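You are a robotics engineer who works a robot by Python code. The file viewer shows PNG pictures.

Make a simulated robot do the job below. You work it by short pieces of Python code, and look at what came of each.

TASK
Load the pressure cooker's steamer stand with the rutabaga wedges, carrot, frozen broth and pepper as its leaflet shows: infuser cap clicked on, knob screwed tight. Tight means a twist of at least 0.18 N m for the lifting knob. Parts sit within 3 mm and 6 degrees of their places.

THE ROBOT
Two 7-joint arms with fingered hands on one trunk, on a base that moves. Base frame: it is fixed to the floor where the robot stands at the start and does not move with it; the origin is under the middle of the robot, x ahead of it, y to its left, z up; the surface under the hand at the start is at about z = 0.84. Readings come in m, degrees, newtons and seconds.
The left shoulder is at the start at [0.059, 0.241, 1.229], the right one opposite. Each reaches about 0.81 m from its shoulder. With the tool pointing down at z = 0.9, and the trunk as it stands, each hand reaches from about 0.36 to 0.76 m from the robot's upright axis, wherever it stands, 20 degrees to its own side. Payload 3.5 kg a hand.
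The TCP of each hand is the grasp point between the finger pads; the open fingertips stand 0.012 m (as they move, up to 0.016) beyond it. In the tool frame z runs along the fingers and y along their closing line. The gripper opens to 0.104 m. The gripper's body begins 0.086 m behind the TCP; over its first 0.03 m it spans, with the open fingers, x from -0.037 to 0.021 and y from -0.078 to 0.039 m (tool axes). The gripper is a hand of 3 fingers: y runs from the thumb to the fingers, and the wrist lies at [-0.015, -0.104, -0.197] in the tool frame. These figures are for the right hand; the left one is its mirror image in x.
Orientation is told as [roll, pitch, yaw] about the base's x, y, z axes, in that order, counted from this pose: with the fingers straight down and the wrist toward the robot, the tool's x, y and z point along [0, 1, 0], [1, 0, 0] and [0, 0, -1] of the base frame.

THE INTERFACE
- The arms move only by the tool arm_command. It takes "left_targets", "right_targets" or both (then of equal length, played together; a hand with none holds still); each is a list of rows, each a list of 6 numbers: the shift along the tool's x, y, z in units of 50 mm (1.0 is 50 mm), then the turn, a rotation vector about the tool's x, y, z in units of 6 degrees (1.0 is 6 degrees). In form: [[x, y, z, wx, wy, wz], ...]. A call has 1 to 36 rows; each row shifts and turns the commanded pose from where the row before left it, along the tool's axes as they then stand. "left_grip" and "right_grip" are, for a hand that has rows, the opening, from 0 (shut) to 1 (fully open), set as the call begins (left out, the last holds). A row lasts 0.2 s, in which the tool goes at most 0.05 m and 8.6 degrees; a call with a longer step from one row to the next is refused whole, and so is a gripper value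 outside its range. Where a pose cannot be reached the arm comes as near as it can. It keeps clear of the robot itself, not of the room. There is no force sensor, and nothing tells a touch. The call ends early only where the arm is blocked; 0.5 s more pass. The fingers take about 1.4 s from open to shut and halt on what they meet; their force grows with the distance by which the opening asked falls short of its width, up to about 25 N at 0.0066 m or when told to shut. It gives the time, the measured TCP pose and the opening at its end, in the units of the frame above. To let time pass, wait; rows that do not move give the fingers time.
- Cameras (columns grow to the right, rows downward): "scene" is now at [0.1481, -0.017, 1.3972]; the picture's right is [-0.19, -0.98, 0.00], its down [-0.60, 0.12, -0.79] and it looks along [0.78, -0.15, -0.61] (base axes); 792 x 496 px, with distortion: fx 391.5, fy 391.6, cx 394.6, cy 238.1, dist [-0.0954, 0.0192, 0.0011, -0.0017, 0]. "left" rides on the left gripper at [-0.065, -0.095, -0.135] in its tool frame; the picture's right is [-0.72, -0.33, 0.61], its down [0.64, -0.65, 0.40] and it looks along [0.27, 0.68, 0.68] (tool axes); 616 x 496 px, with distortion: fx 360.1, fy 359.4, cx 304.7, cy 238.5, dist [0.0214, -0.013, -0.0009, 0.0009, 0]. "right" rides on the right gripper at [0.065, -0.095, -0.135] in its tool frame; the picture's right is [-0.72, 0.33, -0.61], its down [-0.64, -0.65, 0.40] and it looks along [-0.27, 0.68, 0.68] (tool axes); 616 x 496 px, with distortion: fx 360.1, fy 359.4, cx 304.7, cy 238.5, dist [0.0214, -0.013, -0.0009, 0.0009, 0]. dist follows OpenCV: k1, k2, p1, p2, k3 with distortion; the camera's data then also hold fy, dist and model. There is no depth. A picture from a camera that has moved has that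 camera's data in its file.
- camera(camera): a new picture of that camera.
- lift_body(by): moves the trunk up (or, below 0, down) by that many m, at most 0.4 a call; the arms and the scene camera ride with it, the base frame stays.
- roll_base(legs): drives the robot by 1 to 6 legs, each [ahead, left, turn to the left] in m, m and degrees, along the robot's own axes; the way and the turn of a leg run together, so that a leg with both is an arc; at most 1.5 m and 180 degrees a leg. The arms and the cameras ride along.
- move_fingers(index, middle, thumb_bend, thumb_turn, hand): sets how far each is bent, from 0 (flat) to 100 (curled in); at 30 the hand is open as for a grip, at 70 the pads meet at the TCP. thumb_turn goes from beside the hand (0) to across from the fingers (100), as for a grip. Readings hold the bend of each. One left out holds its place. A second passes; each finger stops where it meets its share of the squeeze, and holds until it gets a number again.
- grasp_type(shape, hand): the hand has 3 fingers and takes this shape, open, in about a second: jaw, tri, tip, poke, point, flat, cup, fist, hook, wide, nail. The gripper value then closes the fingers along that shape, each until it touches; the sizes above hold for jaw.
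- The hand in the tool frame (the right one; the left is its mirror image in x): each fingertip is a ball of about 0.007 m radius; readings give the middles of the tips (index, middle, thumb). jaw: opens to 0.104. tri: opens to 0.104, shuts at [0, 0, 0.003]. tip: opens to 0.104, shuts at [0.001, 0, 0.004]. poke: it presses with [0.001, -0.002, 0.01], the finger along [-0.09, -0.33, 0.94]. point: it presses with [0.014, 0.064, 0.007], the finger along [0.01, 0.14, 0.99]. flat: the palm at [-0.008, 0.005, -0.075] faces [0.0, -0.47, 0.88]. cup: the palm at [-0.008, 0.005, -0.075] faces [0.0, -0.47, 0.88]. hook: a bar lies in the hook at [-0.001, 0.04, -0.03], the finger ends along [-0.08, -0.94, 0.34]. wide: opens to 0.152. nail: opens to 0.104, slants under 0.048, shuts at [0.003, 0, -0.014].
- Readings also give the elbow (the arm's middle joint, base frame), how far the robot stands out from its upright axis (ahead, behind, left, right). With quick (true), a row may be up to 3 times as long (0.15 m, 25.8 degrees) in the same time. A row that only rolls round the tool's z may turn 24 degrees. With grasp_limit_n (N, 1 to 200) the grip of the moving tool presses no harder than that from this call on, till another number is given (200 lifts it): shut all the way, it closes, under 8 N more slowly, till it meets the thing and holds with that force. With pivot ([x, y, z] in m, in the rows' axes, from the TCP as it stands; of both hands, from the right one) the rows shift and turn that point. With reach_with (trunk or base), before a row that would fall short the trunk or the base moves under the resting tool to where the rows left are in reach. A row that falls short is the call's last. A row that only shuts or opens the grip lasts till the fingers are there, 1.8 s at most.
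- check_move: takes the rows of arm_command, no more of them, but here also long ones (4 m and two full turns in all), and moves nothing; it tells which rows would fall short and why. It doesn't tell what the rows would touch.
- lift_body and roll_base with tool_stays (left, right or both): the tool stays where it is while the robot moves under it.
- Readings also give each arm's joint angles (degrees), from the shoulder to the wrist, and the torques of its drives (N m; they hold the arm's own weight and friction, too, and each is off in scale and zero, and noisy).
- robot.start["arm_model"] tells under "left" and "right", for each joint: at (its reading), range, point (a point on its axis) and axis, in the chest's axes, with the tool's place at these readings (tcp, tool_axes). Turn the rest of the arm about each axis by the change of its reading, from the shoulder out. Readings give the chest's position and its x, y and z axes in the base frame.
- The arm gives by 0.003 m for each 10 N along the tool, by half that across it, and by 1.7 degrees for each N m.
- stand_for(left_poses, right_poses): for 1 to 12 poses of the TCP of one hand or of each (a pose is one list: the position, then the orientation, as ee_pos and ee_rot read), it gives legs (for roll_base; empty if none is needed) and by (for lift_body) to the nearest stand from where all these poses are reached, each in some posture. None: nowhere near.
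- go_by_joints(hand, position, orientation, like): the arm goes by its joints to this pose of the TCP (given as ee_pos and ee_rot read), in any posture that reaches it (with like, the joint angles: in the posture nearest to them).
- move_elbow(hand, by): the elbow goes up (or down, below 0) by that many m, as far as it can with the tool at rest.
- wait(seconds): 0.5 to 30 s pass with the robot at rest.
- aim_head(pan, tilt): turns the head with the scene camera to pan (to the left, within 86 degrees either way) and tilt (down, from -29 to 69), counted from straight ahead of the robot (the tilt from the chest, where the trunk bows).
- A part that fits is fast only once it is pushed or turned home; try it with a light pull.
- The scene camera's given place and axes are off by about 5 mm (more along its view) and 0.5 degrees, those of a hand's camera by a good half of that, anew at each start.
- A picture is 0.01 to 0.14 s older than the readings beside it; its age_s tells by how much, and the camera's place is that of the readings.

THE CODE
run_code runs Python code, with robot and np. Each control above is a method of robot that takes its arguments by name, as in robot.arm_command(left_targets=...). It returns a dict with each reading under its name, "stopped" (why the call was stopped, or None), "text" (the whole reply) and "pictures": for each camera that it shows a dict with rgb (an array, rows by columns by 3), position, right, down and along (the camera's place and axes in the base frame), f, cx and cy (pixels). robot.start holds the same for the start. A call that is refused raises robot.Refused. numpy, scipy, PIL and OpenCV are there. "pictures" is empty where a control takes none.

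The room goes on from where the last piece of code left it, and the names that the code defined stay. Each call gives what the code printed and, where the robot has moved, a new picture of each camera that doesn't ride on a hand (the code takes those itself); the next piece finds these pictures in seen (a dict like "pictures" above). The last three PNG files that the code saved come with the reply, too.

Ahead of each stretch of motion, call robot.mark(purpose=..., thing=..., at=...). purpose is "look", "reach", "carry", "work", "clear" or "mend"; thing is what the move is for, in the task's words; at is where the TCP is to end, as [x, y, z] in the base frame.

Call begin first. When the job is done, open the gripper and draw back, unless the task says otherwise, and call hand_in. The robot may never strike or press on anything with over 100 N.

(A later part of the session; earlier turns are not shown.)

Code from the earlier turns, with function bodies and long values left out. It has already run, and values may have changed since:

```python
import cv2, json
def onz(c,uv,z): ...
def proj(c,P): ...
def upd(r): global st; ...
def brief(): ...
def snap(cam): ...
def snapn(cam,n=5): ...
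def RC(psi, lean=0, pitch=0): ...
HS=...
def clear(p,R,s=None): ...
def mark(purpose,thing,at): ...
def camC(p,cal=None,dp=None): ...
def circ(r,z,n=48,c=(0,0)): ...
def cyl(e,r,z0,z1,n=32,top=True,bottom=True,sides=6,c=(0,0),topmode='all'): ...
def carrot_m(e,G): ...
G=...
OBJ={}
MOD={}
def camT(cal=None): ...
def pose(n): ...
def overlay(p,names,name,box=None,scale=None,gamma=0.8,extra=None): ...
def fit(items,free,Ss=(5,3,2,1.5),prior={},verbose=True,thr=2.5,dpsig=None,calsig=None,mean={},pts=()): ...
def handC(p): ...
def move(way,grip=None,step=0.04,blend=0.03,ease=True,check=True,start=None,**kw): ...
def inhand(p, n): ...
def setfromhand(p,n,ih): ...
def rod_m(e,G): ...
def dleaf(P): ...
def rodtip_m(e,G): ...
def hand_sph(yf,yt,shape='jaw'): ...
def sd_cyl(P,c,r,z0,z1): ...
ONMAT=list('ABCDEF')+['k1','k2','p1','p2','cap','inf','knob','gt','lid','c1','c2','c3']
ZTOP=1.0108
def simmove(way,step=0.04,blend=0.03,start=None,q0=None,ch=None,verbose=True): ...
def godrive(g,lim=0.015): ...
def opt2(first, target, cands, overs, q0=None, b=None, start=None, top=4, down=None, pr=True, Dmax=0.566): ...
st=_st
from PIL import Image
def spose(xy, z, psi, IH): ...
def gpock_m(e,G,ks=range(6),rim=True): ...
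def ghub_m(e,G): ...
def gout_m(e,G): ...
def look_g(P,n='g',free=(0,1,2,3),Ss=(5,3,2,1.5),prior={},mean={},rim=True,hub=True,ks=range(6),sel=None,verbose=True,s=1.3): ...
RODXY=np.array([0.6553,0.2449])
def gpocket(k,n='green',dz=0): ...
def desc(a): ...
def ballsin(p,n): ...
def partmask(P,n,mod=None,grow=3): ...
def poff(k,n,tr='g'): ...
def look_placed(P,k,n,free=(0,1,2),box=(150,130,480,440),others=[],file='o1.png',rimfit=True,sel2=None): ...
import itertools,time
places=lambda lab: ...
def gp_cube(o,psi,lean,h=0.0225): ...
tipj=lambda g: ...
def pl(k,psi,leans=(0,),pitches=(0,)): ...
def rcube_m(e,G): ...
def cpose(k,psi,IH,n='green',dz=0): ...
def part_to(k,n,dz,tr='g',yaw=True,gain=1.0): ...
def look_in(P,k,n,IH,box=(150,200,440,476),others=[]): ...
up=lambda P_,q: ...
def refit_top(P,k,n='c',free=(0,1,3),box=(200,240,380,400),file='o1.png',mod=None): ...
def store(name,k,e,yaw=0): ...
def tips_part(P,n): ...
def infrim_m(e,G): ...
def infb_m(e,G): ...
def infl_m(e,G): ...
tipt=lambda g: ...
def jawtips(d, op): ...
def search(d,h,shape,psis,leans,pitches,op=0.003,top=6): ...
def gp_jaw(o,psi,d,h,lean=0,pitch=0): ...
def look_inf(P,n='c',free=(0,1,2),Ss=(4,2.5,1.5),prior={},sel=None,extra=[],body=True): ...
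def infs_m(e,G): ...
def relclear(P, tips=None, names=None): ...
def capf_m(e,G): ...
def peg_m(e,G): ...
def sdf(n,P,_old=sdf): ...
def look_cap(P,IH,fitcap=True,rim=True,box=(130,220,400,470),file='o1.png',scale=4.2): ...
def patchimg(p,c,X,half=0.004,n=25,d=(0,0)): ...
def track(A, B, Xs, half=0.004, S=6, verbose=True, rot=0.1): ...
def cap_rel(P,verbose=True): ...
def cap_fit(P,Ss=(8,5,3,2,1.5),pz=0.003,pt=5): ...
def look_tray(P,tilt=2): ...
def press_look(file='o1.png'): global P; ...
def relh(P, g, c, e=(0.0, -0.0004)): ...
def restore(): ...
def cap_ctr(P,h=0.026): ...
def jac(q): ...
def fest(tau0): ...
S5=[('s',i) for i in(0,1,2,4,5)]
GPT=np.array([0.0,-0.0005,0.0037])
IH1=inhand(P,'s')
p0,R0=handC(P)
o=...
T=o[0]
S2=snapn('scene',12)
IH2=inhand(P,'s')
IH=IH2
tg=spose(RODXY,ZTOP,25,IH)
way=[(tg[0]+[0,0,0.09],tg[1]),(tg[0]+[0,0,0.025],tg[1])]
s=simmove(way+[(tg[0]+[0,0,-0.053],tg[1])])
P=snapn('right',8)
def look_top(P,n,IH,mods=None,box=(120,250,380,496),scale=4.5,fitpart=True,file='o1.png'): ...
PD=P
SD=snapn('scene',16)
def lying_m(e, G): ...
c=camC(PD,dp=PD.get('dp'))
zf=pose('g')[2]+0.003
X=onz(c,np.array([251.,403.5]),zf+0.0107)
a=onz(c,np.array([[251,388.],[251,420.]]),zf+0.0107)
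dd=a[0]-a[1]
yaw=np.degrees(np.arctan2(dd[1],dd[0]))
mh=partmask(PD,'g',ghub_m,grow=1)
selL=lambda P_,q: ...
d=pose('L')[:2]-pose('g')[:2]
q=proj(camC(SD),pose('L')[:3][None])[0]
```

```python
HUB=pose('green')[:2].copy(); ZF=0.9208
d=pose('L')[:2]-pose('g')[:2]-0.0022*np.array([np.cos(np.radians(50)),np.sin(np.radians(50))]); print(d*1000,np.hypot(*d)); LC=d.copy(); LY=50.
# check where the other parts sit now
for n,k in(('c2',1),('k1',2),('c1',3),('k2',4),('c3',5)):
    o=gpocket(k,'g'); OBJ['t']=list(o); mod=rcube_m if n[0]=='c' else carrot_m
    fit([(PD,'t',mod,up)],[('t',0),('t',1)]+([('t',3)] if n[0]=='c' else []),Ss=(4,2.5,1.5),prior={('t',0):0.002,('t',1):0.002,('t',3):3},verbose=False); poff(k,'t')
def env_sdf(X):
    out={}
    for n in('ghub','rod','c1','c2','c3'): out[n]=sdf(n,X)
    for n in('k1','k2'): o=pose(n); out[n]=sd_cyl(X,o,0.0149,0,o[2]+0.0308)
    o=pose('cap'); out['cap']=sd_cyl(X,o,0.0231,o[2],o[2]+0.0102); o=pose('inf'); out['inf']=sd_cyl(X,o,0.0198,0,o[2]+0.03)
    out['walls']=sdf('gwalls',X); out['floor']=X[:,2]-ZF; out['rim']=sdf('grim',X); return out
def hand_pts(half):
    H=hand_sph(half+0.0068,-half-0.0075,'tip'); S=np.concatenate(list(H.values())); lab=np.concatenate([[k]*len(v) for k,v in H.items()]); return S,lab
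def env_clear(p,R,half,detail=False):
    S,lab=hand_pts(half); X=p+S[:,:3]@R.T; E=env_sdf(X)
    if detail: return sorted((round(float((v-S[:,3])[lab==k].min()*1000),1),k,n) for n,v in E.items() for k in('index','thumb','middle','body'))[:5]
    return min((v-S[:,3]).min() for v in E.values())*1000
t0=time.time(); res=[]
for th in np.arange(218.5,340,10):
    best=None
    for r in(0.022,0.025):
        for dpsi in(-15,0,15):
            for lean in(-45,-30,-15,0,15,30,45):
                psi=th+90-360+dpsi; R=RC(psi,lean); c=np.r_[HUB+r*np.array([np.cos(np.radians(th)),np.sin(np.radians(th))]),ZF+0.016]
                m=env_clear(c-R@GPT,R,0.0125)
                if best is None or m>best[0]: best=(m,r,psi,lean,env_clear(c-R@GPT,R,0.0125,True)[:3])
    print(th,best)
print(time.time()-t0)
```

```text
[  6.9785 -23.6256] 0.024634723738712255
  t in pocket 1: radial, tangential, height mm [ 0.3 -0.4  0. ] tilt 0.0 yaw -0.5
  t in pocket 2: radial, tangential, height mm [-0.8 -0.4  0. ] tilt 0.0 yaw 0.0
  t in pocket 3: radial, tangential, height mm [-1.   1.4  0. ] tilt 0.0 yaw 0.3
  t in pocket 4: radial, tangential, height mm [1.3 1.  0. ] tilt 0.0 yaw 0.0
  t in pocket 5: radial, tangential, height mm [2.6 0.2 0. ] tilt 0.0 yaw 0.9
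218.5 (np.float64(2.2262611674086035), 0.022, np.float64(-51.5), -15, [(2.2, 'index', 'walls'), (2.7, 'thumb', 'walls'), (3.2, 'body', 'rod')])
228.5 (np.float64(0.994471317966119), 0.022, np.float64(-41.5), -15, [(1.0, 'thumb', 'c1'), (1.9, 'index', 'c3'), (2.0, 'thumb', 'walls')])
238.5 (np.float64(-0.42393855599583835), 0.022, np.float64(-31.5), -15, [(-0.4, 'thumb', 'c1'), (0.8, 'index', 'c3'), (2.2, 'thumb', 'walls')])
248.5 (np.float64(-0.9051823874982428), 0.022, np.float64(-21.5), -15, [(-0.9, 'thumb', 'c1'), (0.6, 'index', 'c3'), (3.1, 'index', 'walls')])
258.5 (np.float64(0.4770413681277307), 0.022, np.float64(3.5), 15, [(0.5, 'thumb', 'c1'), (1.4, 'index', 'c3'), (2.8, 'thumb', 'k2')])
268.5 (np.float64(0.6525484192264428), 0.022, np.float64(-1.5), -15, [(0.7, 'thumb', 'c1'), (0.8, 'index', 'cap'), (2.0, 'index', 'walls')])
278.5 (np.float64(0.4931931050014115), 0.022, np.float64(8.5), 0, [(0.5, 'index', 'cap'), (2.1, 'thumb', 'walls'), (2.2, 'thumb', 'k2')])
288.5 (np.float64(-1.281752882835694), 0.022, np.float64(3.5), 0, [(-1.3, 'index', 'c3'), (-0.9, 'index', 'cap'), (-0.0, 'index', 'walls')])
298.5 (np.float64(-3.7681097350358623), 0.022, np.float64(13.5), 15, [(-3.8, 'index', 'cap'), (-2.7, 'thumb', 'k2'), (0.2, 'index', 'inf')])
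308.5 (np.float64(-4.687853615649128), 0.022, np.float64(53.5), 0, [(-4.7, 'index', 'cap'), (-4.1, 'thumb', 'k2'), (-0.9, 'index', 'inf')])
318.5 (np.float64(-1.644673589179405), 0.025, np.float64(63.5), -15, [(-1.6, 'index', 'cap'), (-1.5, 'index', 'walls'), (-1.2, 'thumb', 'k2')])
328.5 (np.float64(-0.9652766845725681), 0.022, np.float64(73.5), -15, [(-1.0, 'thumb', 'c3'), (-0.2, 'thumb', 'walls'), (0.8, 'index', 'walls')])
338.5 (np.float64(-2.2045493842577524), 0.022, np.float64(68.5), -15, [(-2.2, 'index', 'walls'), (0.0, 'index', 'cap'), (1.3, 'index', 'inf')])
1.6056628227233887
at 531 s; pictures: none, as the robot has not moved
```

```python
from scipy.optimize import minimize
def Lframe(C,yaw): a=np.array([np.cos(np.radians(yaw)),np.sin(np.radians(yaw)),0]); return np.r_[HUB+C,ZF+0.0107],a
def sd_L(X,C,yaw):
    c,a=Lframe(C,yaw); D=X-c; s=D@a; rr=np.linalg.norm(D-s[:,None]*a,axis=1); A=rr-0.0107; B=np.abs(s)-0.0101
    return np.hypot(np.maximum(A,0),np.maximum(B,0))+np.minimum(np.maximum(A,B),0)
def pinch_eval(x,C,yaw,rmax=0.009,marg=0.0015,detail=False):
    psi,lean,pitch,dx,dy,dz,half=x; R=RC(psi,lean,pitch); c,a=Lframe(C,yaw); pc=c+np.array([dx,dy,dz])*1e-3; p=pc-R@GPT; half=half*1e-3
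    S,lab=hand_pts(half); X=p+S[:,:3]@R.T; m=min((v-S[:,3]).min() for v in env_sdf(X).values())
    ms=(sd_L(X,C,yaw)-S[:,3]).min(); y=R[:,1]; rad=[]
    for sg,rb in((1,0.0068),(-1,0.0075)):
        t=(sg*(0.0101+rb)-(pc-c)@a)/(y@a); D=pc+t*y-c; rad.append(np.linalg.norm(D-(D@a)*a))
    if detail: return round(m*1000,1),round(ms*1000,1),(np.array(rad)*1000).round(1),env_clear(p,R,half,True)[:4]
    return -(m*1000-3*max(0,(marg-ms)*1000)-3*sum(max(0,(r-rmax)*1000) for r in rad)-0.2*max(0,abs(pitch)-10))
def pinch_opt(C,yaw,rmax=0.009,starts=None,marg=0.0015):
    out=[]
    for x0 in starts or [[yaw+dp,l,0,0,0,6,13] for dp in(-20,0) for l in(-15,15)]:
        x0=np.array(x0,float); sim=np.vstack([x0]+[x0+np.eye(7)[i]*s for i,s in enumerate((8,10,5,2,2,2,1))])
        r=minimize(pinch_eval,x0,args=(C,yaw,rmax,marg),method='Nelder-Mead',options=dict(initial_simplex=sim,maxfev=500)); out.append((r.fun,r.x))
    f,x=min(out,key=lambda z:z[0]); print('C',(C*1000).round(1),'yaw',yaw,'score %.1f'%-f,x.round(1),pinch_eval(x,C,yaw,rmax,marg,True)); return x
t0=time.time()
pinch_opt(LC,50.,0.009); pinch_opt(LC,50.,0.0115)
for th,yaw in((278.5,8.5),(283,20),(286,30)):
    pinch_opt(0.0228*np.array([np.cos(np.radians(th)),np.sin(np.radians(th))]),yaw,0.009)
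print(time.time()-t0)
```

```text
C [  7.  -23.6] yaw 50.0 score -2.2 [63.3 31.1 -1.3  1.9 -1.9  6.3 12.2] (np.float64(-2.2), np.float64(1.5), array([6.8, 9. ]), [(-2.2, 'index', 'cap'), (-2.2, 'thumb', 'k2'), (-2.2, 'thumb', 'walls'), (0.5, 'index', 'ghub')])
C [  7.  -23.6] yaw 50.0 score -0.5 [68.  27.6 -0.9  2.4 -2.2  7.5 12.6] (np.float64(-0.5), np.float64(1.5), array([ 8.1, 11.5]), [(-0.5, 'index', 'cap'), (-0.5, 'index', 'ghub'), (-0.5, 'thumb', 'k2'), (-0.5, 'thumb', 'walls')])
C [  3.4 -22.5] yaw 8.5 score 3.9 [ 6.5  6.  -3.2 -1.   3.3  7.6 11.6] (np.float64(3.9), np.float64(1.5), array([9. , 7.8]), [(3.9, 'index', 'c3'), (3.9, 'index', 'cap'), (3.9, 'thumb', 'c1'), (4.2, 'thumb', 'k2')])
C [  5.1 -22.2] yaw 20 score 3.1 [ 7.   4.5 -4.7 -1.6  2.4  6.5 12.1] (np.float64(3.1), np.float64(1.5), array([8.1, 8.4]), [(3.1, 'index', 'c3'), (3.1, 'index', 'cap'), (3.1, 'thumb', 'c1'), (3.1, 'thumb', 'k2')])
C [  6.3 -21.9] yaw 30 score 1.5 [ 9.6  2.5 -5.7 -2.8  1.   5.6 14.5] (np.float64(1.5), np.float64(1.9), array([9., 9.]), [(1.5, 'index', 'cap'), (1.5, 'thumb', 'k2'), (1.5, 'thumb', 'walls'), (1.6, 'thumb', 'c1')])
35.65104031562805
at 531 s; pictures: none, as the robot has not moved
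```

```python
def first_contact(pc,y,sg,rb,C,yaw):
    c,a=Lframe(C,yaw); n=np.array([-a[1],a[0],0]); ts=np.arange(0.035,0,-0.0001); X=pc+sg*ts[:,None]*y; d=sd_L(X,C,yaw)-rb; i=np.argmax(d<0); B=X[i]; D=B-c
    g=np.array([(sd_L((B+e*1e-5)[None],C,yaw)-sd_L((B-e*1e-5)[None],C,yaw))[0] for e in np.eye(3)]); g/=np.linalg.norm(g); Q=B-g*rb-c
    return ts[i],np.array([D@a,D@n,D[2]])*1000,np.cross(Q,-g)[2]*1000,g[2]
def diag_eval(x,C,yaw,Mmin,detail=False,marg=0.0015):
    psi,lean,pitch,dx,dy,dz,half=x; R=RC(psi,lean,pitch); c,a=Lframe(C,yaw); pc=c+np.array([dx,dy,dz])*1e-3; p=pc-R@GPT; half=half*1e-3
    S,lab=hand_pts(half); X=p+S[:,:3]@R.T; m=min((v-S[:,3]).min() for v in env_sdf(X).values()); ms=(sd_L(X,C,yaw)-S[:,3]).min()
    I=first_contact(pc,R[:,1],1,0.0068,C,yaw); Tm=first_contact(pc,R[:,1],-1,0.0075,C,yaw); M=-(I[2]+Tm[2])
    if detail: return round(m*1000,1),round(ms*1000,1),'index',I[1].round(1),round(I[2],1),'thumb',Tm[1].round(1),round(Tm[2],1),round(Tm[3],2),env_clear(p,R,half,True)[:4]
    return -(m*1000-3*max(0,(marg-ms)*1000)-1*max(0,Mmin-M)-1.5*max(0,Tm[2]+Mmin*0.3)-0.2*max(0,abs(pitch)-8)-10*max(0,Tm[3]-0.3)-10*max(0,I[3]-0.2))
for Mmin in(4,8,12):
    out=[]
    for x0 in([12,0,0,-2,2,6,16.5],[22,-12,0,-2,2,6,16]):
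        x0=np.array(x0,float); sim=np.vstack([x0]+[x0+np.eye(7)[i]*s for i,s in enumerate((6,8,4,1.5,1.5,1.5,1))])
        r=minimize(diag_eval,x0,args=(LC,50.,Mmin),method='Nelder-Mead',options=dict(initial_simplex=sim,maxfev=500)); out.append((r.fun,r.x))
    f,x=min(out,key=lambda z:z[0]); print(Mmin,'score %.1f'%-f,x.round(1),diag_eval(x,LC,50.,Mmin,True))
```

```text
4 score -0.5 [ 27.8 -17.   -5.4  -3.1   4.9   8.5  14.1] (np.float64(-0.5), np.float64(1.5), 'index', array([16.9, -0.6, 10.1]), np.float64(-0.6), 'thumb', array([-16.5,  13. ,   6.7]), np.float64(-3.4), np.float64(0.24), [(-0.5, 'index', 'cap'), (-0.5, 'thumb', 'k2'), (-0.5, 'thumb', 'walls'), (1.1, 'middle', 'rod')])
8 score -0.4 [15.2 -4.1 -6.3 -2.4  2.2  6.7 14.2] (np.float64(-0.4), np.float64(1.5), 'index', array([16.7, -8.3,  8.9]), np.float64(-5.6), 'thumb', array([-16.1,  14.5,   4.5]), np.float64(-2.4), np.float64(0.18), [(-0.4, 'index', 'cap'), (-0.4, 'thumb', 'walls'), (-0.2, 'thumb', 'k2'), (3.0, 'index', 'rod')])
12 score -1.8 [13.5 -1.1 -4.8 -1.6  1.   3.8 15.1] (np.float64(-1.8), np.float64(1.5), 'index', array([ 16.7, -10.7,   5.6]), np.float64(-7.5), 'thumb', array([-16.6,  14. ,   2.1]), np.float64(-4.7), np.float64(0.07), [(-1.8, 'index', 'cap'), (-1.7, 'thumb', 'k2'), (-1.7, 'thumb', 'walls'), (1.5, 'index', 'walls')])
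at 531 s; pictures: none, as the robot has not moved
```

```python
import inspect,time
P=snapn('right',4) if 'n' in inspect.signature(snapn).parameters else snap('right')
Image.fromarray(P['rgb']).resize((1232,992),Image.BICUBIC).save('a.png')
S=snap('scene'); Image.fromarray(S['rgb']).save('b.png')
print(brief())
```

```text
t 530.9 base [ 0.0124  0.0522 35.3   ] R tcp(C) [0.6574 0.2465 1.0536] rot [14.8, 0.1, 4.3] gap 0.0022 bend [69.0, 93.0, 68.0, 100.0]
  q [76.2, 35.5, -85.8, 70.3, 56.6, -47.1, 61.2] tau [12.16, 0.8, 4.82, 0.56, -0.34, 0.36, 0.08] elbow [ 0.472 -0.106  1.292] chest [0.0237 0.0594 1.3605]
None
at 531 s; pictures: a.png, b.png
```

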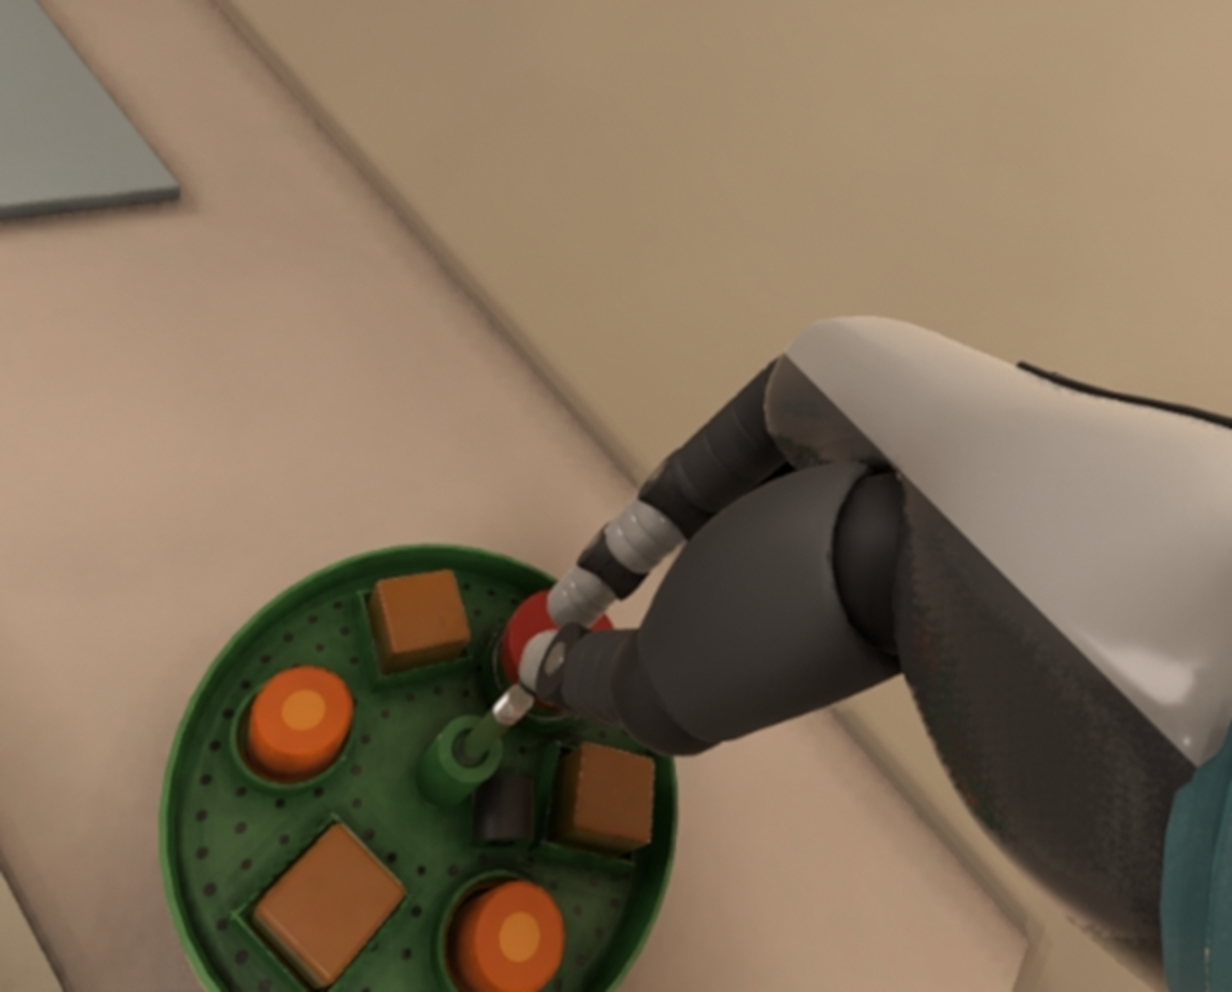

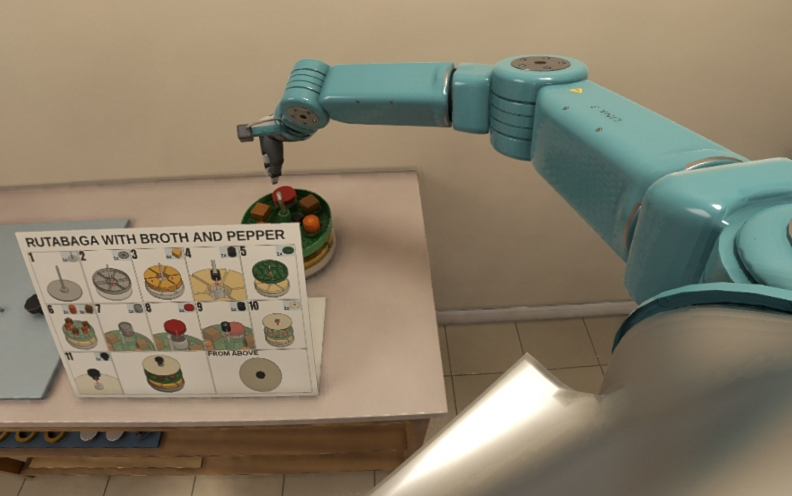

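```python
overlay(P,[('L',lying_m)] if False else [],'a.png',box=[190,340,340,496],scale=7,gamma=0.6)
print(OBJ['L'],LC,LY,HUB)
# plan view of env sdf at several heights
def planview(name,extra=None,zs=(0.005,0.018,0.034),C=None,yaw=None,W=0.07,N=900):
    xs=np.linspace(-W,W,N); U,V=np.meshgrid(-xs,-xs,indexing='ij')  # row: -u, col: -v
    im=np.full((N,N,3),255,np.uint8)
    n2=300; xs2=np.linspace(-W,W,n2); U2,V2=np.meshgrid(-xs2,-xs2,indexing='ij')
    for z,col in zip(zs,((150,220,150),(230,160,80),(200,60,60))):
        X=np.c_[U2.ravel()+HUB[0],V2.ravel()+HUB[1],np.full(n2*n2,ZF+z)]
        E=env_sdf(X); m=np.min([v for k,v in E.items() if k!='floor'],0).reshape(n2,n2); m=cv2.resize(m,(N,N),interpolation=cv2.INTER_LINEAR)
        im[m<0]=col
    f=lambda q:(int((W-q[1])/(2*W)*N),int((W-q[0])/(2*W)*N))
    C=LC if C is None else C; yaw=LY if yaw is None else yaw
    a=np.array([np.cos(np.radians(yaw)),np.sin(np.radians(yaw))]); b=np.array([-a[1],a[0]])
    pts=[C+a*s*0.0101+b*t*0.0107 for s,t in((1,1),(1,-1),(-1,-1),(-1,1))]
    cv2.fillPoly(im,[np.array([f(q) for q in pts])],(60,60,60)); cv2.line(im,f(C-a*0.0101),f(C+a*0.0101),(255,255,255),1)
    if extra is not None:
        for s in extra:
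            cv2.circle(im,f(s[:2]-HUB),int(s[3]/(2*W)*N),(0,0,255) if s[2]-ZF<0.04 else (150,150,255),1,cv2.LINE_AA)
    for k in range(-60,61,10):
        cv2.putText(im,str(k),(2,f([k*1e-3,0])[1]),0,0.4,(0,0,0),1); cv2.putText(im,str(k),(f([0,k*1e-3])[0]-8,12),0,0.4,(0,0,0),1)
    Image.fromarray(im).save(name)
planview('b.png')
```

```text
[0.663323097730594, 0.22380878631429452, np.float64(0.9201333802876063), 49.96243921491145, 0, 0] [ 0.007  -0.0236] 50.0 [0.655  0.2448]
at 531 s; pictures: a.png, b.png
```

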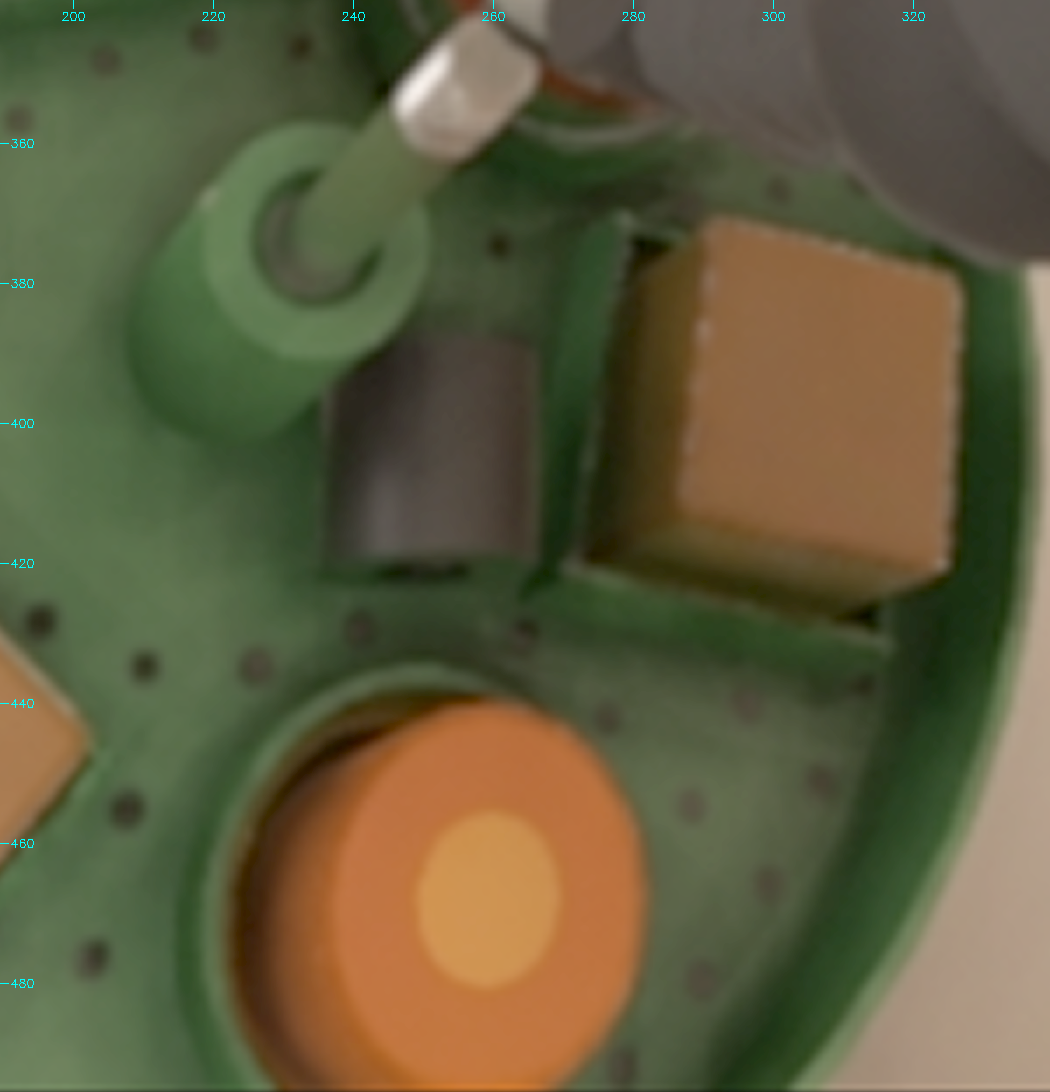

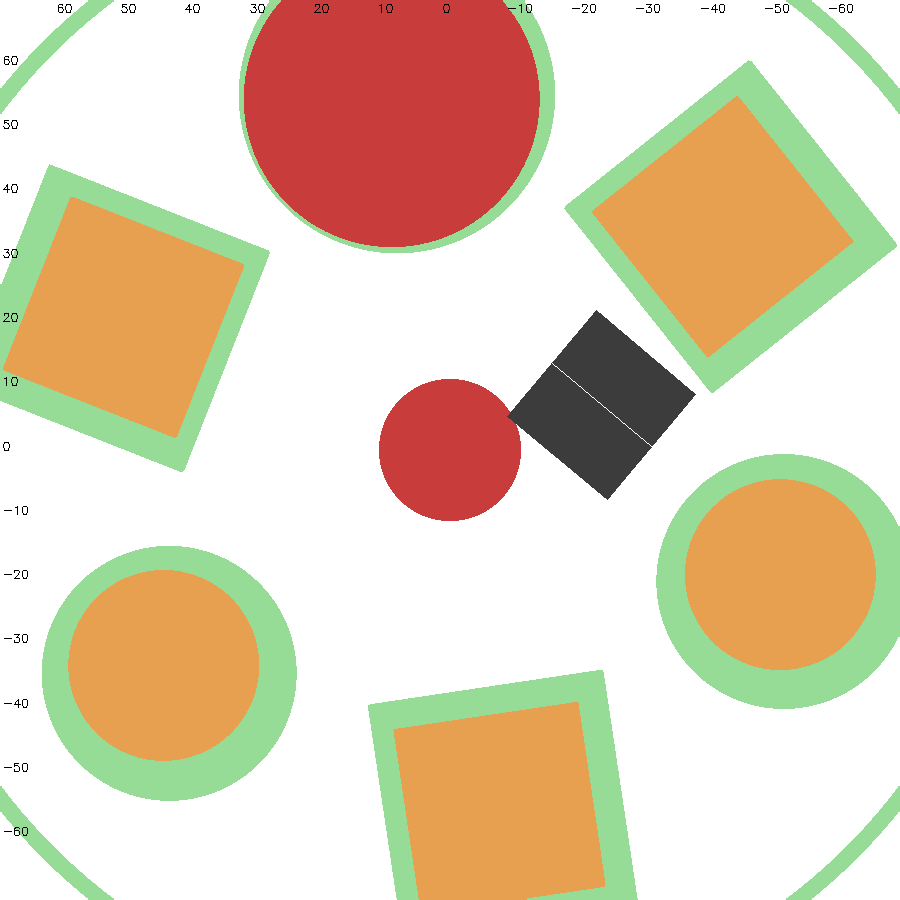

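```python
H=hand_sph(0.0068+0.012,-0.0075-0.012,'tip')
for k,v in H.items(): print(k,len(v)); print((v[::max(1,len(v)//12)]*1000).round(1))
print({n:np.round(pose(n),4) for n in('k2','c3','cap','inf','c1','green')})
```

```text
index 21
[[  1.   18.8   4.    6.8]
 [  1.3  20.    1.8   7. ]
 [  1.7  21.2  -0.3   7.2]
 [  2.   22.5  -2.5   7.4]
 [  2.3  23.7  -4.6   7.6]
 [  2.7  24.9  -6.8   7.8]
 [  3.   26.1  -9.    8. ]
 [  3.   26.1  -9.    8. ]
 [  3.5  27.2 -13.    8.2]
 [  4.   28.3 -17.    8.5]
 [  4.5  29.4 -21.    8.8]
 [  5.   30.5 -25.    9. ]
 [  5.5  31.6 -29.    9.2]
 [  6.   32.7 -33.    9.5]
 [  6.   32.7 -33.    9.5]
 [  6.7  31.2 -40.5   9.9]
 [  7.3  29.8 -48.   10.3]
 [  8.   28.3 -55.5  10.8]
 [  8.7  26.9 -63.   11.2]
 [  9.3  25.4 -70.5  11.6]
 [ 10.   24.  -78.   12. ]]
middle 21
[[ -9.   -3.  -50.    7. ]
 [ -9.2  -2.5 -47.    7.2]
 [ -9.3  -2.  -44.    7.3]
 [ -9.5  -1.5 -41.    7.5]
 [ -9.7  -1.  -38.    7.7]
 [ -9.8  -0.5 -35.    7.8]
 [-10.    0.  -32.    8. ]
 [-10.    0.  -32.    8. ]
 [-10.2   3.3 -32.5   8.2]
 [-10.3   6.7 -33.    8.5]
 [-10.5  10.  -33.5   8.8]
 [-10.7  13.3 -34.    9. ]
 [-10.8  16.7 -34.5   9.2]
 [-11.   20.  -35.    9.5]
 [-11.   20.  -35.    9.5]
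 [-11.7  20.7 -42.2   9.9]
 [-12.3  21.3 -49.3  10.3]
 [-13.   22.  -56.5  10.8]
 [-13.7  22.7 -63.7  11.2]
 [-14.3  23.3 -70.8  11.6]
 [-15.   24.  -78.   12. ]]
thumb 28
[[  1.  -19.5   3.    7.5]
 [  0.8 -23.2  -4.3   8.6]
 [  0.7 -27.  -11.6   9.7]
 [  0.5 -30.7 -18.9  10.8]
 [  0.4 -31.6 -23.7  11.2]
 [  0.2 -33.6 -33.1  11.9]
 [  0.1 -35.5 -42.6  12.6]
 [  0.  -36.4 -47.4  13. ]
 [  1.  -37.  -54.9  14.3]
 [  2.  -37.5 -62.5  15.7]
 [  3.  -38.  -70.   17. ]
 [  3.3 -37.5 -73.7  16.8]
 [  4.  -36.5 -81.   16.5]
 [  4.7 -35.5 -88.3  16.2]]
body 27
[[ -23.    25.   -90.    14. ]
 [ -23.   -25.  -100.    14. ]
 [ -23.   -64.  -112.    14. ]
 [   7.     0.   -92.    14. ]
 [   7.   -45.  -105.    14. ]
 [  15.   -62.  -141.    13. ]
 [   5.1  -79.8 -127.6   13. ]
 [ -18.1  -85.9 -123.1   13. ]
 [ -39.2  -76.1 -130.4   13. ]
 [ -44.4  -57.1 -144.7   13. ]
 [ -30.1  -41.2 -156.6   13. ]
 [  -5.8  -39.2 -158.1   13. ]
 [  12.4  -52.2 -148.4   13. ]
 [  69.  -104.  -144.    22. ]]
{'k2': array([  0.6356,   0.1932,   0.9208, 248.5   ,   0.    ,   0.    ]), 'c3': array([  0.6899,   0.2023,   0.9208, 308.5   ,   0.    ,   0.    ]), 'cap': array([0.7098, 0.2539, 0.9468, 8.5   , 0.    , 0.    ]), 'inf': array([0.7098, 0.2539, 0.9241, 8.5   , 0.    , 0.    ]), 'c1': array([  0.5991,   0.2371,   0.9208, 188.5   ,   0.    ,   0.    ]), 'green': array([0.655 , 0.2448, 0.9178, 8.5   , 0.    , 0.    ])}
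at 531 s; pictures: none, as the robot has not moved
```

```python
def hand_pts2(yi,yt):
    H=hand_sph(yi,yt,'tip'); S=np.concatenate(list(H.values())); lab=np.concatenate([[k]*len(v) for k,v in H.items()]); return S,lab
def normal_L(B,C,yaw):
    g=np.array([(sd_L((B+e*1e-5)[None],C,yaw)-sd_L((B-e*1e-5)[None],C,yaw))[0] for e in np.eye(3)]); return g/np.linalg.norm(g)
def contact_cfg(x,C,yaw):
    psi,lean,pitch,dn,dz=x; R=RC(psi,lean,pitch); c,a=Lframe(C,yaw); y=R[:,1]; n=np.array([-y[1],y[0],0]); pc=c+n*dn*1e-3+np.array([0,0,dz*1e-3])
    ts=np.arange(0.035,0,-0.0001); out=[]
    for sg,rb in((1,0.0068),(-1,0.0075)):
        X=pc+sg*ts[:,None]*y; d=sd_L(X,C,yaw)-rb; i=np.argmax(d<0)
        if d[i]>=0: return None
        out.append(X[i])
    Bi,Bt=out; half=(np.linalg.norm(Bi-Bt)-0.0143)/2; pc=Bi-y*(half+0.0068); gi,gt=normal_L(Bi,C,yaw),normal_L(Bt,C,yaw)
    Qi,Qt=Bi-gi*0.0068,Bt-gt*0.0075; l=(Qi-Qt)/np.linalg.norm(Qi-Qt)
    return dict(p=pc-R@GPT,R=R,half=half,Bi=Bi,Bt=Bt,ai=np.degrees(np.arccos(gi@l)),at=np.degrees(np.arccos(-gt@l)),gi=gi,gt=gt,Qi=Qi-c,Qt=Qt-c,a=a)
def cc_eval(x,C,yaw,amax,zmax,marg=0.0):
    k=contact_cfg(x,C,yaw)
    if k is None: return 100
    return -(min(env_clear(k['p'],k['R'],k['half']),env_clear(k['p'],k['R'],k['half']+marg))-0.3*max(0,k['ai']-amax)-0.3*max(0,k['at']-amax)-20*max(0,k['gi'][2]-zmax)-20*max(0,k['gt'][2]-zmax)-0.1*max(0,abs(x[2])-12))
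res=[]
for amax,zmax in((15,0.1),(25,0.2),(35,0.25)):
    out=[]
    for x0 in([15,0,-5,2,6],[25,5,-5,0,6],[35,0,-5,0,6],[5,0,-5,4,6],[60,0,0,-6,5]):
        x0=np.array(x0,float); sim=np.vstack([x0]+[x0+np.eye(5)[i]*s for i,s in enumerate((8,8,5,2,2))])
        r=minimize(cc_eval,x0,args=(LC,LY,amax,zmax),method='Nelder-Mead',options=dict(initial_simplex=sim,maxfev=250)); out.append((r.fun,r.x))
    f,x=min(out,key=lambda z:z[0]); k=contact_cfg(x,LC,LY); n_=np.array([-k['a'][1],k['a'][0],0]); loc=lambda q:(np.array([q@k['a'],q@n_,q[2]])*1000).round(1)
    print(amax,'score %.1f'%-f,x.round(1),'half %.1f'%(k['half']*1000),'ang',round(k['ai']),round(k['at']),'Qi',loc(k['Qi']),'Qt',loc(k['Qt']),'gz',k['gi'][2].round(2),k['gt'][2].round(2),env_clear(k['p'],k['R'],k['half'],True)); res.append((x,k))
```

```text
15 score -0.7 [55.6 24.7 -5.7 -9.3  7.1] half 10.1 ang 13 15 Qi [10.  -7.1  8. ] Qt [-10.1  -9.6   4.6] gz 0.1 0.09 [(-0.7, 'thumb', 'k2'), (-0.7, 'thumb', 'walls'), (0.3, 'index', 'cap'), (3.4, 'thumb', 'c3'), (4.1, 'index', 'inf')]
25 score 1.2 [ 7.7  3.1 -8.3  3.3  5.3] half 13.4 ang 25 23 Qi [10.  -8.4  6.6] Qt [-10.1  10.6   1.4] gz 0.23 0.11 [(1.9, 'index', 'c3'), (1.9, 'index', 'cap'), (1.9, 'thumb', 'c1'), (1.9, 'thumb', 'k2'), (2.3, 'thumb', 'walls')]
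35 score 2.4 [ 8.   4.5 -8.6  4.4  6.7] half 12.7 ang 27 35 Qi [10.  -7.4  7.7] Qt [-10.1  10.4   2.1] gz 0.25 0.18 [(2.4, 'index', 'cap'), (2.4, 'thumb', 'c1'), (2.4, 'thumb', 'k2'), (3.4, 'index', 'c3'), (3.7, 'thumb', 'walls')]
at 531 s; pictures: none, as the robot has not moved
```

```python
xg=np.array([7.7,3.1,-8.3,3.3,5.0]); K=contact_cfg(xg,LC,LY); print(K['p'],K['half'],K['ai'],K['at'],K['gi'].round(2),K['gt'].round(2))
for m in(0,0.001,0.0015,0.002): print(m,env_clear(K['p'],K['R'],K['half']+m,True))
p0,R0=handC(P); print(p0)
way=[(K['p']+[0,0.004,0.085],K['R']),(K['p']+[0,0,0.06],K['R']),(K['p']+[0,0,0.036],K['R'])]
s=simmove(way,step=0.02,blend=0.015,start=(p0,R0))
print([round(env_clear(p,R,K['half']+0.0015),1) for p,R in s['poses']])
s2=simmove([(K['p'],K['R'])],step=0.01,start=way[-1],q0=s['q'])
S_,lab=hand_pts(K['half']+0.0015); X=K['p']+S_[:,:3]@K['R'].T; planview('b.png',extra=np.c_[X,S_[:,3]][X[:,2]<ZF+0.045])
```

```text
[0.6606 0.2241 0.9401] 0.013549999999999607 26.249065504739107 22.313675312171213 [0.82 0.53 0.21] [-0.98  0.16  0.09]
0 [(1.7, 'thumb', 'c1'), (1.8, 'index', 'c3'), (1.8, 'index', 'cap'), (1.9, 'thumb', 'k2'), (2.1, 'thumb', 'walls')]
0.001 [(0.9, 'thumb', 'c1'), (1.1, 'index', 'cap'), (1.4, 'index', 'c3'), (1.9, 'thumb', 'walls'), (2.1, 'thumb', 'k2')]
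0.0015 [(0.5, 'thumb', 'c1'), (0.8, 'index', 'cap'), (1.2, 'index', 'c3'), (1.8, 'thumb', 'walls'), (2.2, 'thumb', 'k2')]
0.002 [(0.2, 'thumb', 'c1'), (0.4, 'index', 'cap'), (1.0, 'index', 'c3'), (1.7, 'thumb', 'walls'), (2.3, 'index', 'walls')]
[0.6577 0.2468 1.0542]
sim q [ 70.  28. -92.  69.  27. -61.  93.] err 0.0000 margin 48 (j6) leaf -0.000 wall 0.182 q2max 35 dq 5 elb [ 0.46 -0.07  1.25]
[np.float64(36.1), np.float64(33.9), np.float64(30.1), np.float64(26.5), np.float64(23.1), np.float64(20.0), np.float64(17.5), np.float64(15.7), np.float64(14.2), np.float64(16.1), np.float64(16.6), np.float64(13.1)]
sim q [ 66.  25. -93.  62.  24. -57.  95.] err 0.0000 margin 47 (j2) leaf -0.022 wall 0.186 q2max 27 dq 1 elb [ 0.45 -0.06  1.23]
at 531 s; pictures: b.png
```

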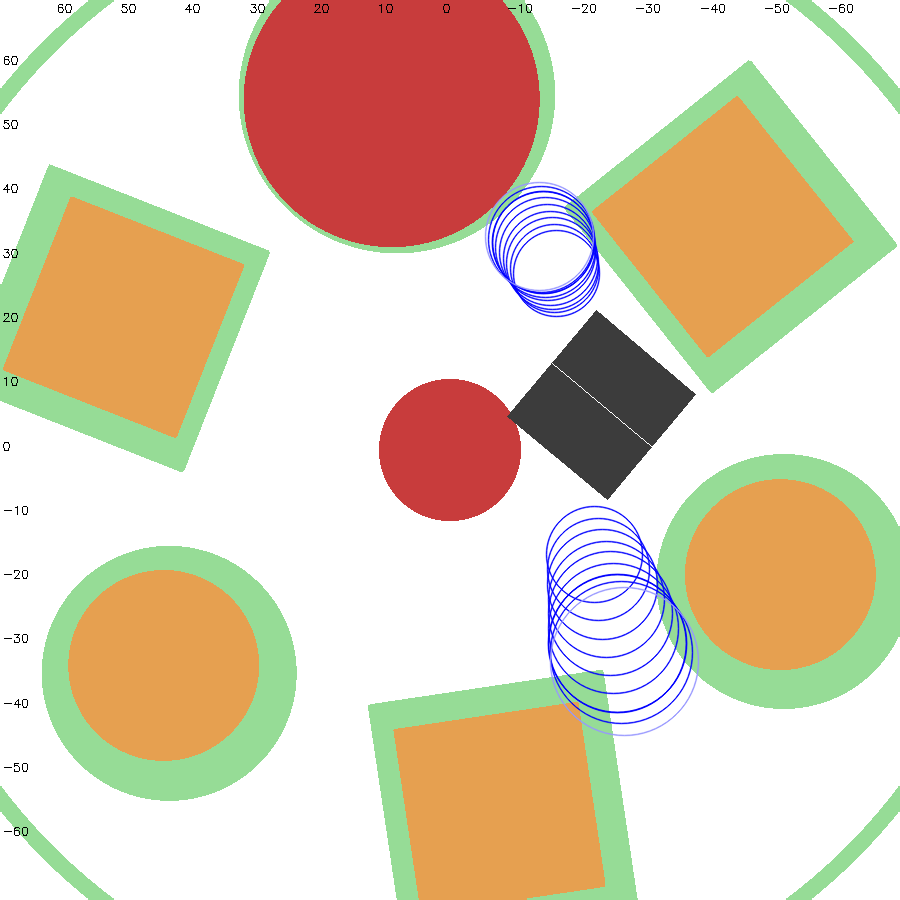

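```python
for n in('LEAF','LF','HB','BODY'):
    if n in globals(): print(n,globals()[n])
for psi in(8,15,25):
    for lean in(0,10,20):
        print(psi,lean,[round(clear(K['p'],RC(psi,lean,pt))[0]*1000) for pt in(-8,-4,0,4,8)])
```

```text
8 0 [-22, -6, 9, 24, 40]
8 10 [-15, -2, 12, 27, 42]
8 20 [6, 14, 25, 36, 48]
15 0 [-17, -2, 13, 28, 40]
15 10 [-1, 10, 22, 36, 49]
15 20 [23, 29, 38, 48, 59]
25 0 [-4, 6, 14, 23, 33]
25 10 [20, 24, 31, 39, 49]
25 20 [27, 33, 41, 51, 61]
at 531 s; pictures: none, as the robot has not moved
```

```python
print(HS)
def leafc(p,R):
    P_=np.array([p+R@np.array(c) for c,r in HS]); r=np.array([r for c,r in HS]); return (dleaf(P_)-r).min()
def cc_eval2(x,C,yaw,amax,zmax,lmin=0.010):
    k=contact_cfg(x,C,yaw)
    if k is None: return 100
    return cc_eval(x,C,yaw,amax,zmax)+0.5*max(0,(lmin-leafc(k['p'],k['R']))*1000)
res=[]
for amax,zmax in((25,0.2),(35,0.25)):
    out=[]
    for x0 in([15,5,-2,2,6],[25,5,-3,0,6],[8,0,1,3,6],[8,15,-2,4,6]):
        x0=np.array(x0,float); sim=np.vstack([x0]+[x0+np.eye(5)[i]*s for i,s in enumerate((8,8,5,2,2))])
        r=minimize(cc_eval2,x0,args=(LC,LY,amax,zmax),method='Nelder-Mead',options=dict(initial_simplex=sim,maxfev=250)); out.append((r.fun,r.x))
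    for f,x in sorted(out,key=lambda z:z[0])[:2]:
        k=contact_cfg(x,LC,LY); n_=np.array([-k['a'][1],k['a'][0],0]); loc=lambda q:(np.array([q@k['a'],q@n_,q[2]])*1000).round(1)
        print(amax,'score %.1f'%-f,x.round(1),'half %.1f'%(k['half']*1000),'ang',round(k['ai']),round(k['at']),'Qi',loc(k['Qi']),'Qt',loc(k['Qt']),'gz',k['gi'][2].round(2),k['gt'][2].round(2),'leaf %.0f'%(1000*leafc(k['p'],k['R'])),env_clear(k['p'],k['R'],k['half'],True)); res.append((x,k))
```

```text
[((-0.015, -0.104, -0.197), 0.065), ((-0.015, -0.071, -0.153), 0.045), ((-0.012, -0.04, -0.115), 0.04), ((-0.005, 0, -0.09), 0.03), ((0.068, -0.102, -0.142), 0.028), ((0.04, -0.1, -0.165), 0.03), ((0, -0.045, -0.06), 0.02), ((0, 0.04, -0.04), 0.025), ((0, 0, 0.0), 0.04)]
25 score -1.0 [ 9.6  4.1 -0.7  1.2  4.9] half 13.8 ang 24 14 Qi [10.  -9.9  4.1] Qt [-10.   10.2   3.2] gz 0.15 0.2 leaf 10 [(-1.0, 'index', 'c3'), (-1.0, 'index', 'cap'), (-0.9, 'thumb', 'k2'), (0.1, 'index', 'walls'), (1.0, 'thumb', 'walls')]
25 score -1.7 [12.6  0.8 -1.   0.6  6. ] half 13.5 ang 25 20 Qi [10.1 -9.4  5.1] Qt [-10.    9.8   4.1] gz 0.18 0.2 leaf 10 [(-1.7, 'index', 'cap'), (-1.7, 'thumb', 'k2'), (0.2, 'thumb', 'walls'), (0.8, 'index', 'c3'), (1.2, 'index', 'walls')]
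35 score -0.2 [ 9.1  8.6 -1.   3.1  5.4] half 13.2 ang 35 22 Qi [10.1 -9.4  5.2] Qt [-10.1  10.2   3.2] gz 0.09 0.25 leaf 10 [(-0.2, 'index', 'cap'), (-0.2, 'thumb', 'k2'), (-0.1, 'index', 'c3'), (2.2, 'index', 'walls'), (3.0, 'thumb', 'walls')]
35 score -0.3 [ 8.9  8.5 -0.7  3.1  5.4] half 13.2 ang 35 22 Qi [10.  -9.4  5. ] Qt [-10.1  10.2   3.2] gz 0.09 0.25 leaf 11 [(-0.2, 'index', 'c3'), (-0.2, 'index', 'cap'), (-0.1, 'thumb', 'k2'), (2.0, 'index', 'walls'), (3.1, 'thumb', 'walls')]
at 531 s; pictures: none, as the robot has not moved
```

```python
def rollpath(C,yaw,dist,ds=0.0005,RH=0.0111):
    u=lambda y:np.array([np.cos(np.radians(y)),np.sin(np.radians(y))])
    Nn=C-0.0101*u(yaw); out=[(C.copy(),yaw,0.)]
    def gap(Nn,y):
        a=u(y); n=np.array([-a[1],a[0]]); D=-(Nn+0.0101*a); A=abs(D@a)-0.0101; B=abs(D@n)-0.0107; return np.hypot(max(A,0),max(B,0))+min(max(A,B),0)-RH
    g0=min(0,gap(Nn,yaw))
    for i in range(int(round(dist/ds))):
        a=u(yaw); Nn=Nn+ds*np.array([-a[1],a[0]])
        while gap(Nn,yaw)<g0*max(0,1-i/6) and yaw>-30: yaw-=0.1
        out.append((Nn+0.0101*u(yaw),yaw,(i+1)*ds))
    return out
RP=rollpath(LC,LY,0.012)
for C,y,d in RP[::2]: print(round(d*1000,1),(C*1000).round(1),round(y,1))
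def pinch_eval3(x,C,yaw,rmax=0.009,marg=0.0015,lmin=0.010):
    psi,lean,pitch,dx,dy,dz,half=x; R=RC(psi,lean,pitch); c,a=Lframe(C,yaw); p=c+np.array([dx,dy,dz])*1e-3-R@GPT
    return pinch_eval(x,C,yaw,rmax,marg)+0.5*max(0,(lmin-leafc(p,R))*1000)+0.1*max(0,abs(psi-yaw)-10)
def pinch_opt3(C,yaw,rmax=0.009,marg=0.0015,starts=None):
    out=[]
    for x0 in starts or [[min(yaw,12),8,0,0,2,7,12],[yaw,3,0,-1,3,7,12]]:
        x0=np.array(x0,float); sim=np.vstack([x0]+[x0+np.eye(7)[i]*s for i,s in enumerate((6,8,4,2,2,2,1))])
        r=minimize(pinch_eval3,x0,args=(C,yaw,rmax,marg),method='Nelder-Mead',options=dict(initial_simplex=sim,maxfev=450)); out.append((r.fun,r.x))
    f,x=min(out,key=lambda z:z[0]); print('C',(C*1000).round(1),'yaw %.0f'%yaw,'score %.1f'%-f,x.round(1),pinch_eval(x,C,yaw,rmax,marg,True)); return x
for i in(12,16,19,22): pinch_opt3(RP[i][0],RP[i][1])
```

```text
0.0 [  7.  -23.6] 50.0
1.0 [  6.7 -23.4] 46.2
2.0 [  6.5 -23.2] 42.5
3.0 [  6.2 -22.9] 39.0
4.0 [  5.9 -22.6] 35.7
5.0 [  5.7 -22.2] 32.4
6.0 [  5.5 -21.9] 29.0
7.0 [  5.3 -21.6] 25.2
8.0 [  5.2 -21.4] 21.1
9.0 [  5.1 -21.2] 16.3
10.0 [  5.1 -21.2] 10.6
11.0 [  5.1 -21.6] 3.1
12.0 [  4.5 -24.4] -19.1
C [  5.5 -21.9] yaw 29 score -0.7 [17.2  2.4 -1.4 -2.5  2.1  6.6 12.5] (np.float64(-0.5), np.float64(1.5), array([7.1, 9. ]), [(-0.5, 'index', 'cap'), (-0.5, 'thumb', 'k2'), (1.7, 'thumb', 'walls'), (3.7, 'index', 'inf')])
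C [  5.2 -21.4] yaw 21 score 1.5 [ 8.6  8.7 -0.2 -2.4  1.3  7.1 13.1] (np.float64(1.8), np.float64(1.5), array([7.5, 9. ]), [(1.8, 'index', 'cap'), (1.8, 'thumb', 'k2'), (2.1, 'index', 'c3'), (4.1, 'thumb', 'walls')])
C [  5.1 -21.2] yaw 14 score 2.5 [ 7.9 12.3 -0.9 -1.8  2.6  8.  12.2] (np.float64(2.5), np.float64(1.5), array([8.3, 9. ]), [(2.5, 'index', 'c3'), (2.5, 'index', 'cap'), (2.5, 'thumb', 'k2'), (6.2, 'index', 'inf')])
C [  5.1 -21.6] yaw 3 score 2.0 [ 8.4  9.4 -0.6 -1.4  1.8  8.1 12.6] (np.float64(2.0), np.float64(1.5), array([9. , 7.9]), [(2.0, 'index', 'c3'), (2.0, 'index', 'cap'), (2.0, 'thumb', 'k2'), (5.0, 'thumb', 'walls')])
at 531 s; pictures: none, as the robot has not moved
```

```python
mark('mend','second spacer',[0.661,0.212,0.948])
r=upd(robot.grasp_type(shape='poke',hand='right')); print(st['right_fingertips'],st['right_bend'])
PK=snapn('right',4); Image.fromarray(PK['rgb']).resize((1232,992),Image.BICUBIC).save('a.png')
```

```text
[[0.0007, 0.007, 0.0048], [-0.0083, -0.0032, -0.0418], [0.0112, -0.0003, -0.0378]] [65.0, 90.0, 100.0, 94.0]
at 533 s; pictures: scene, a.png
```

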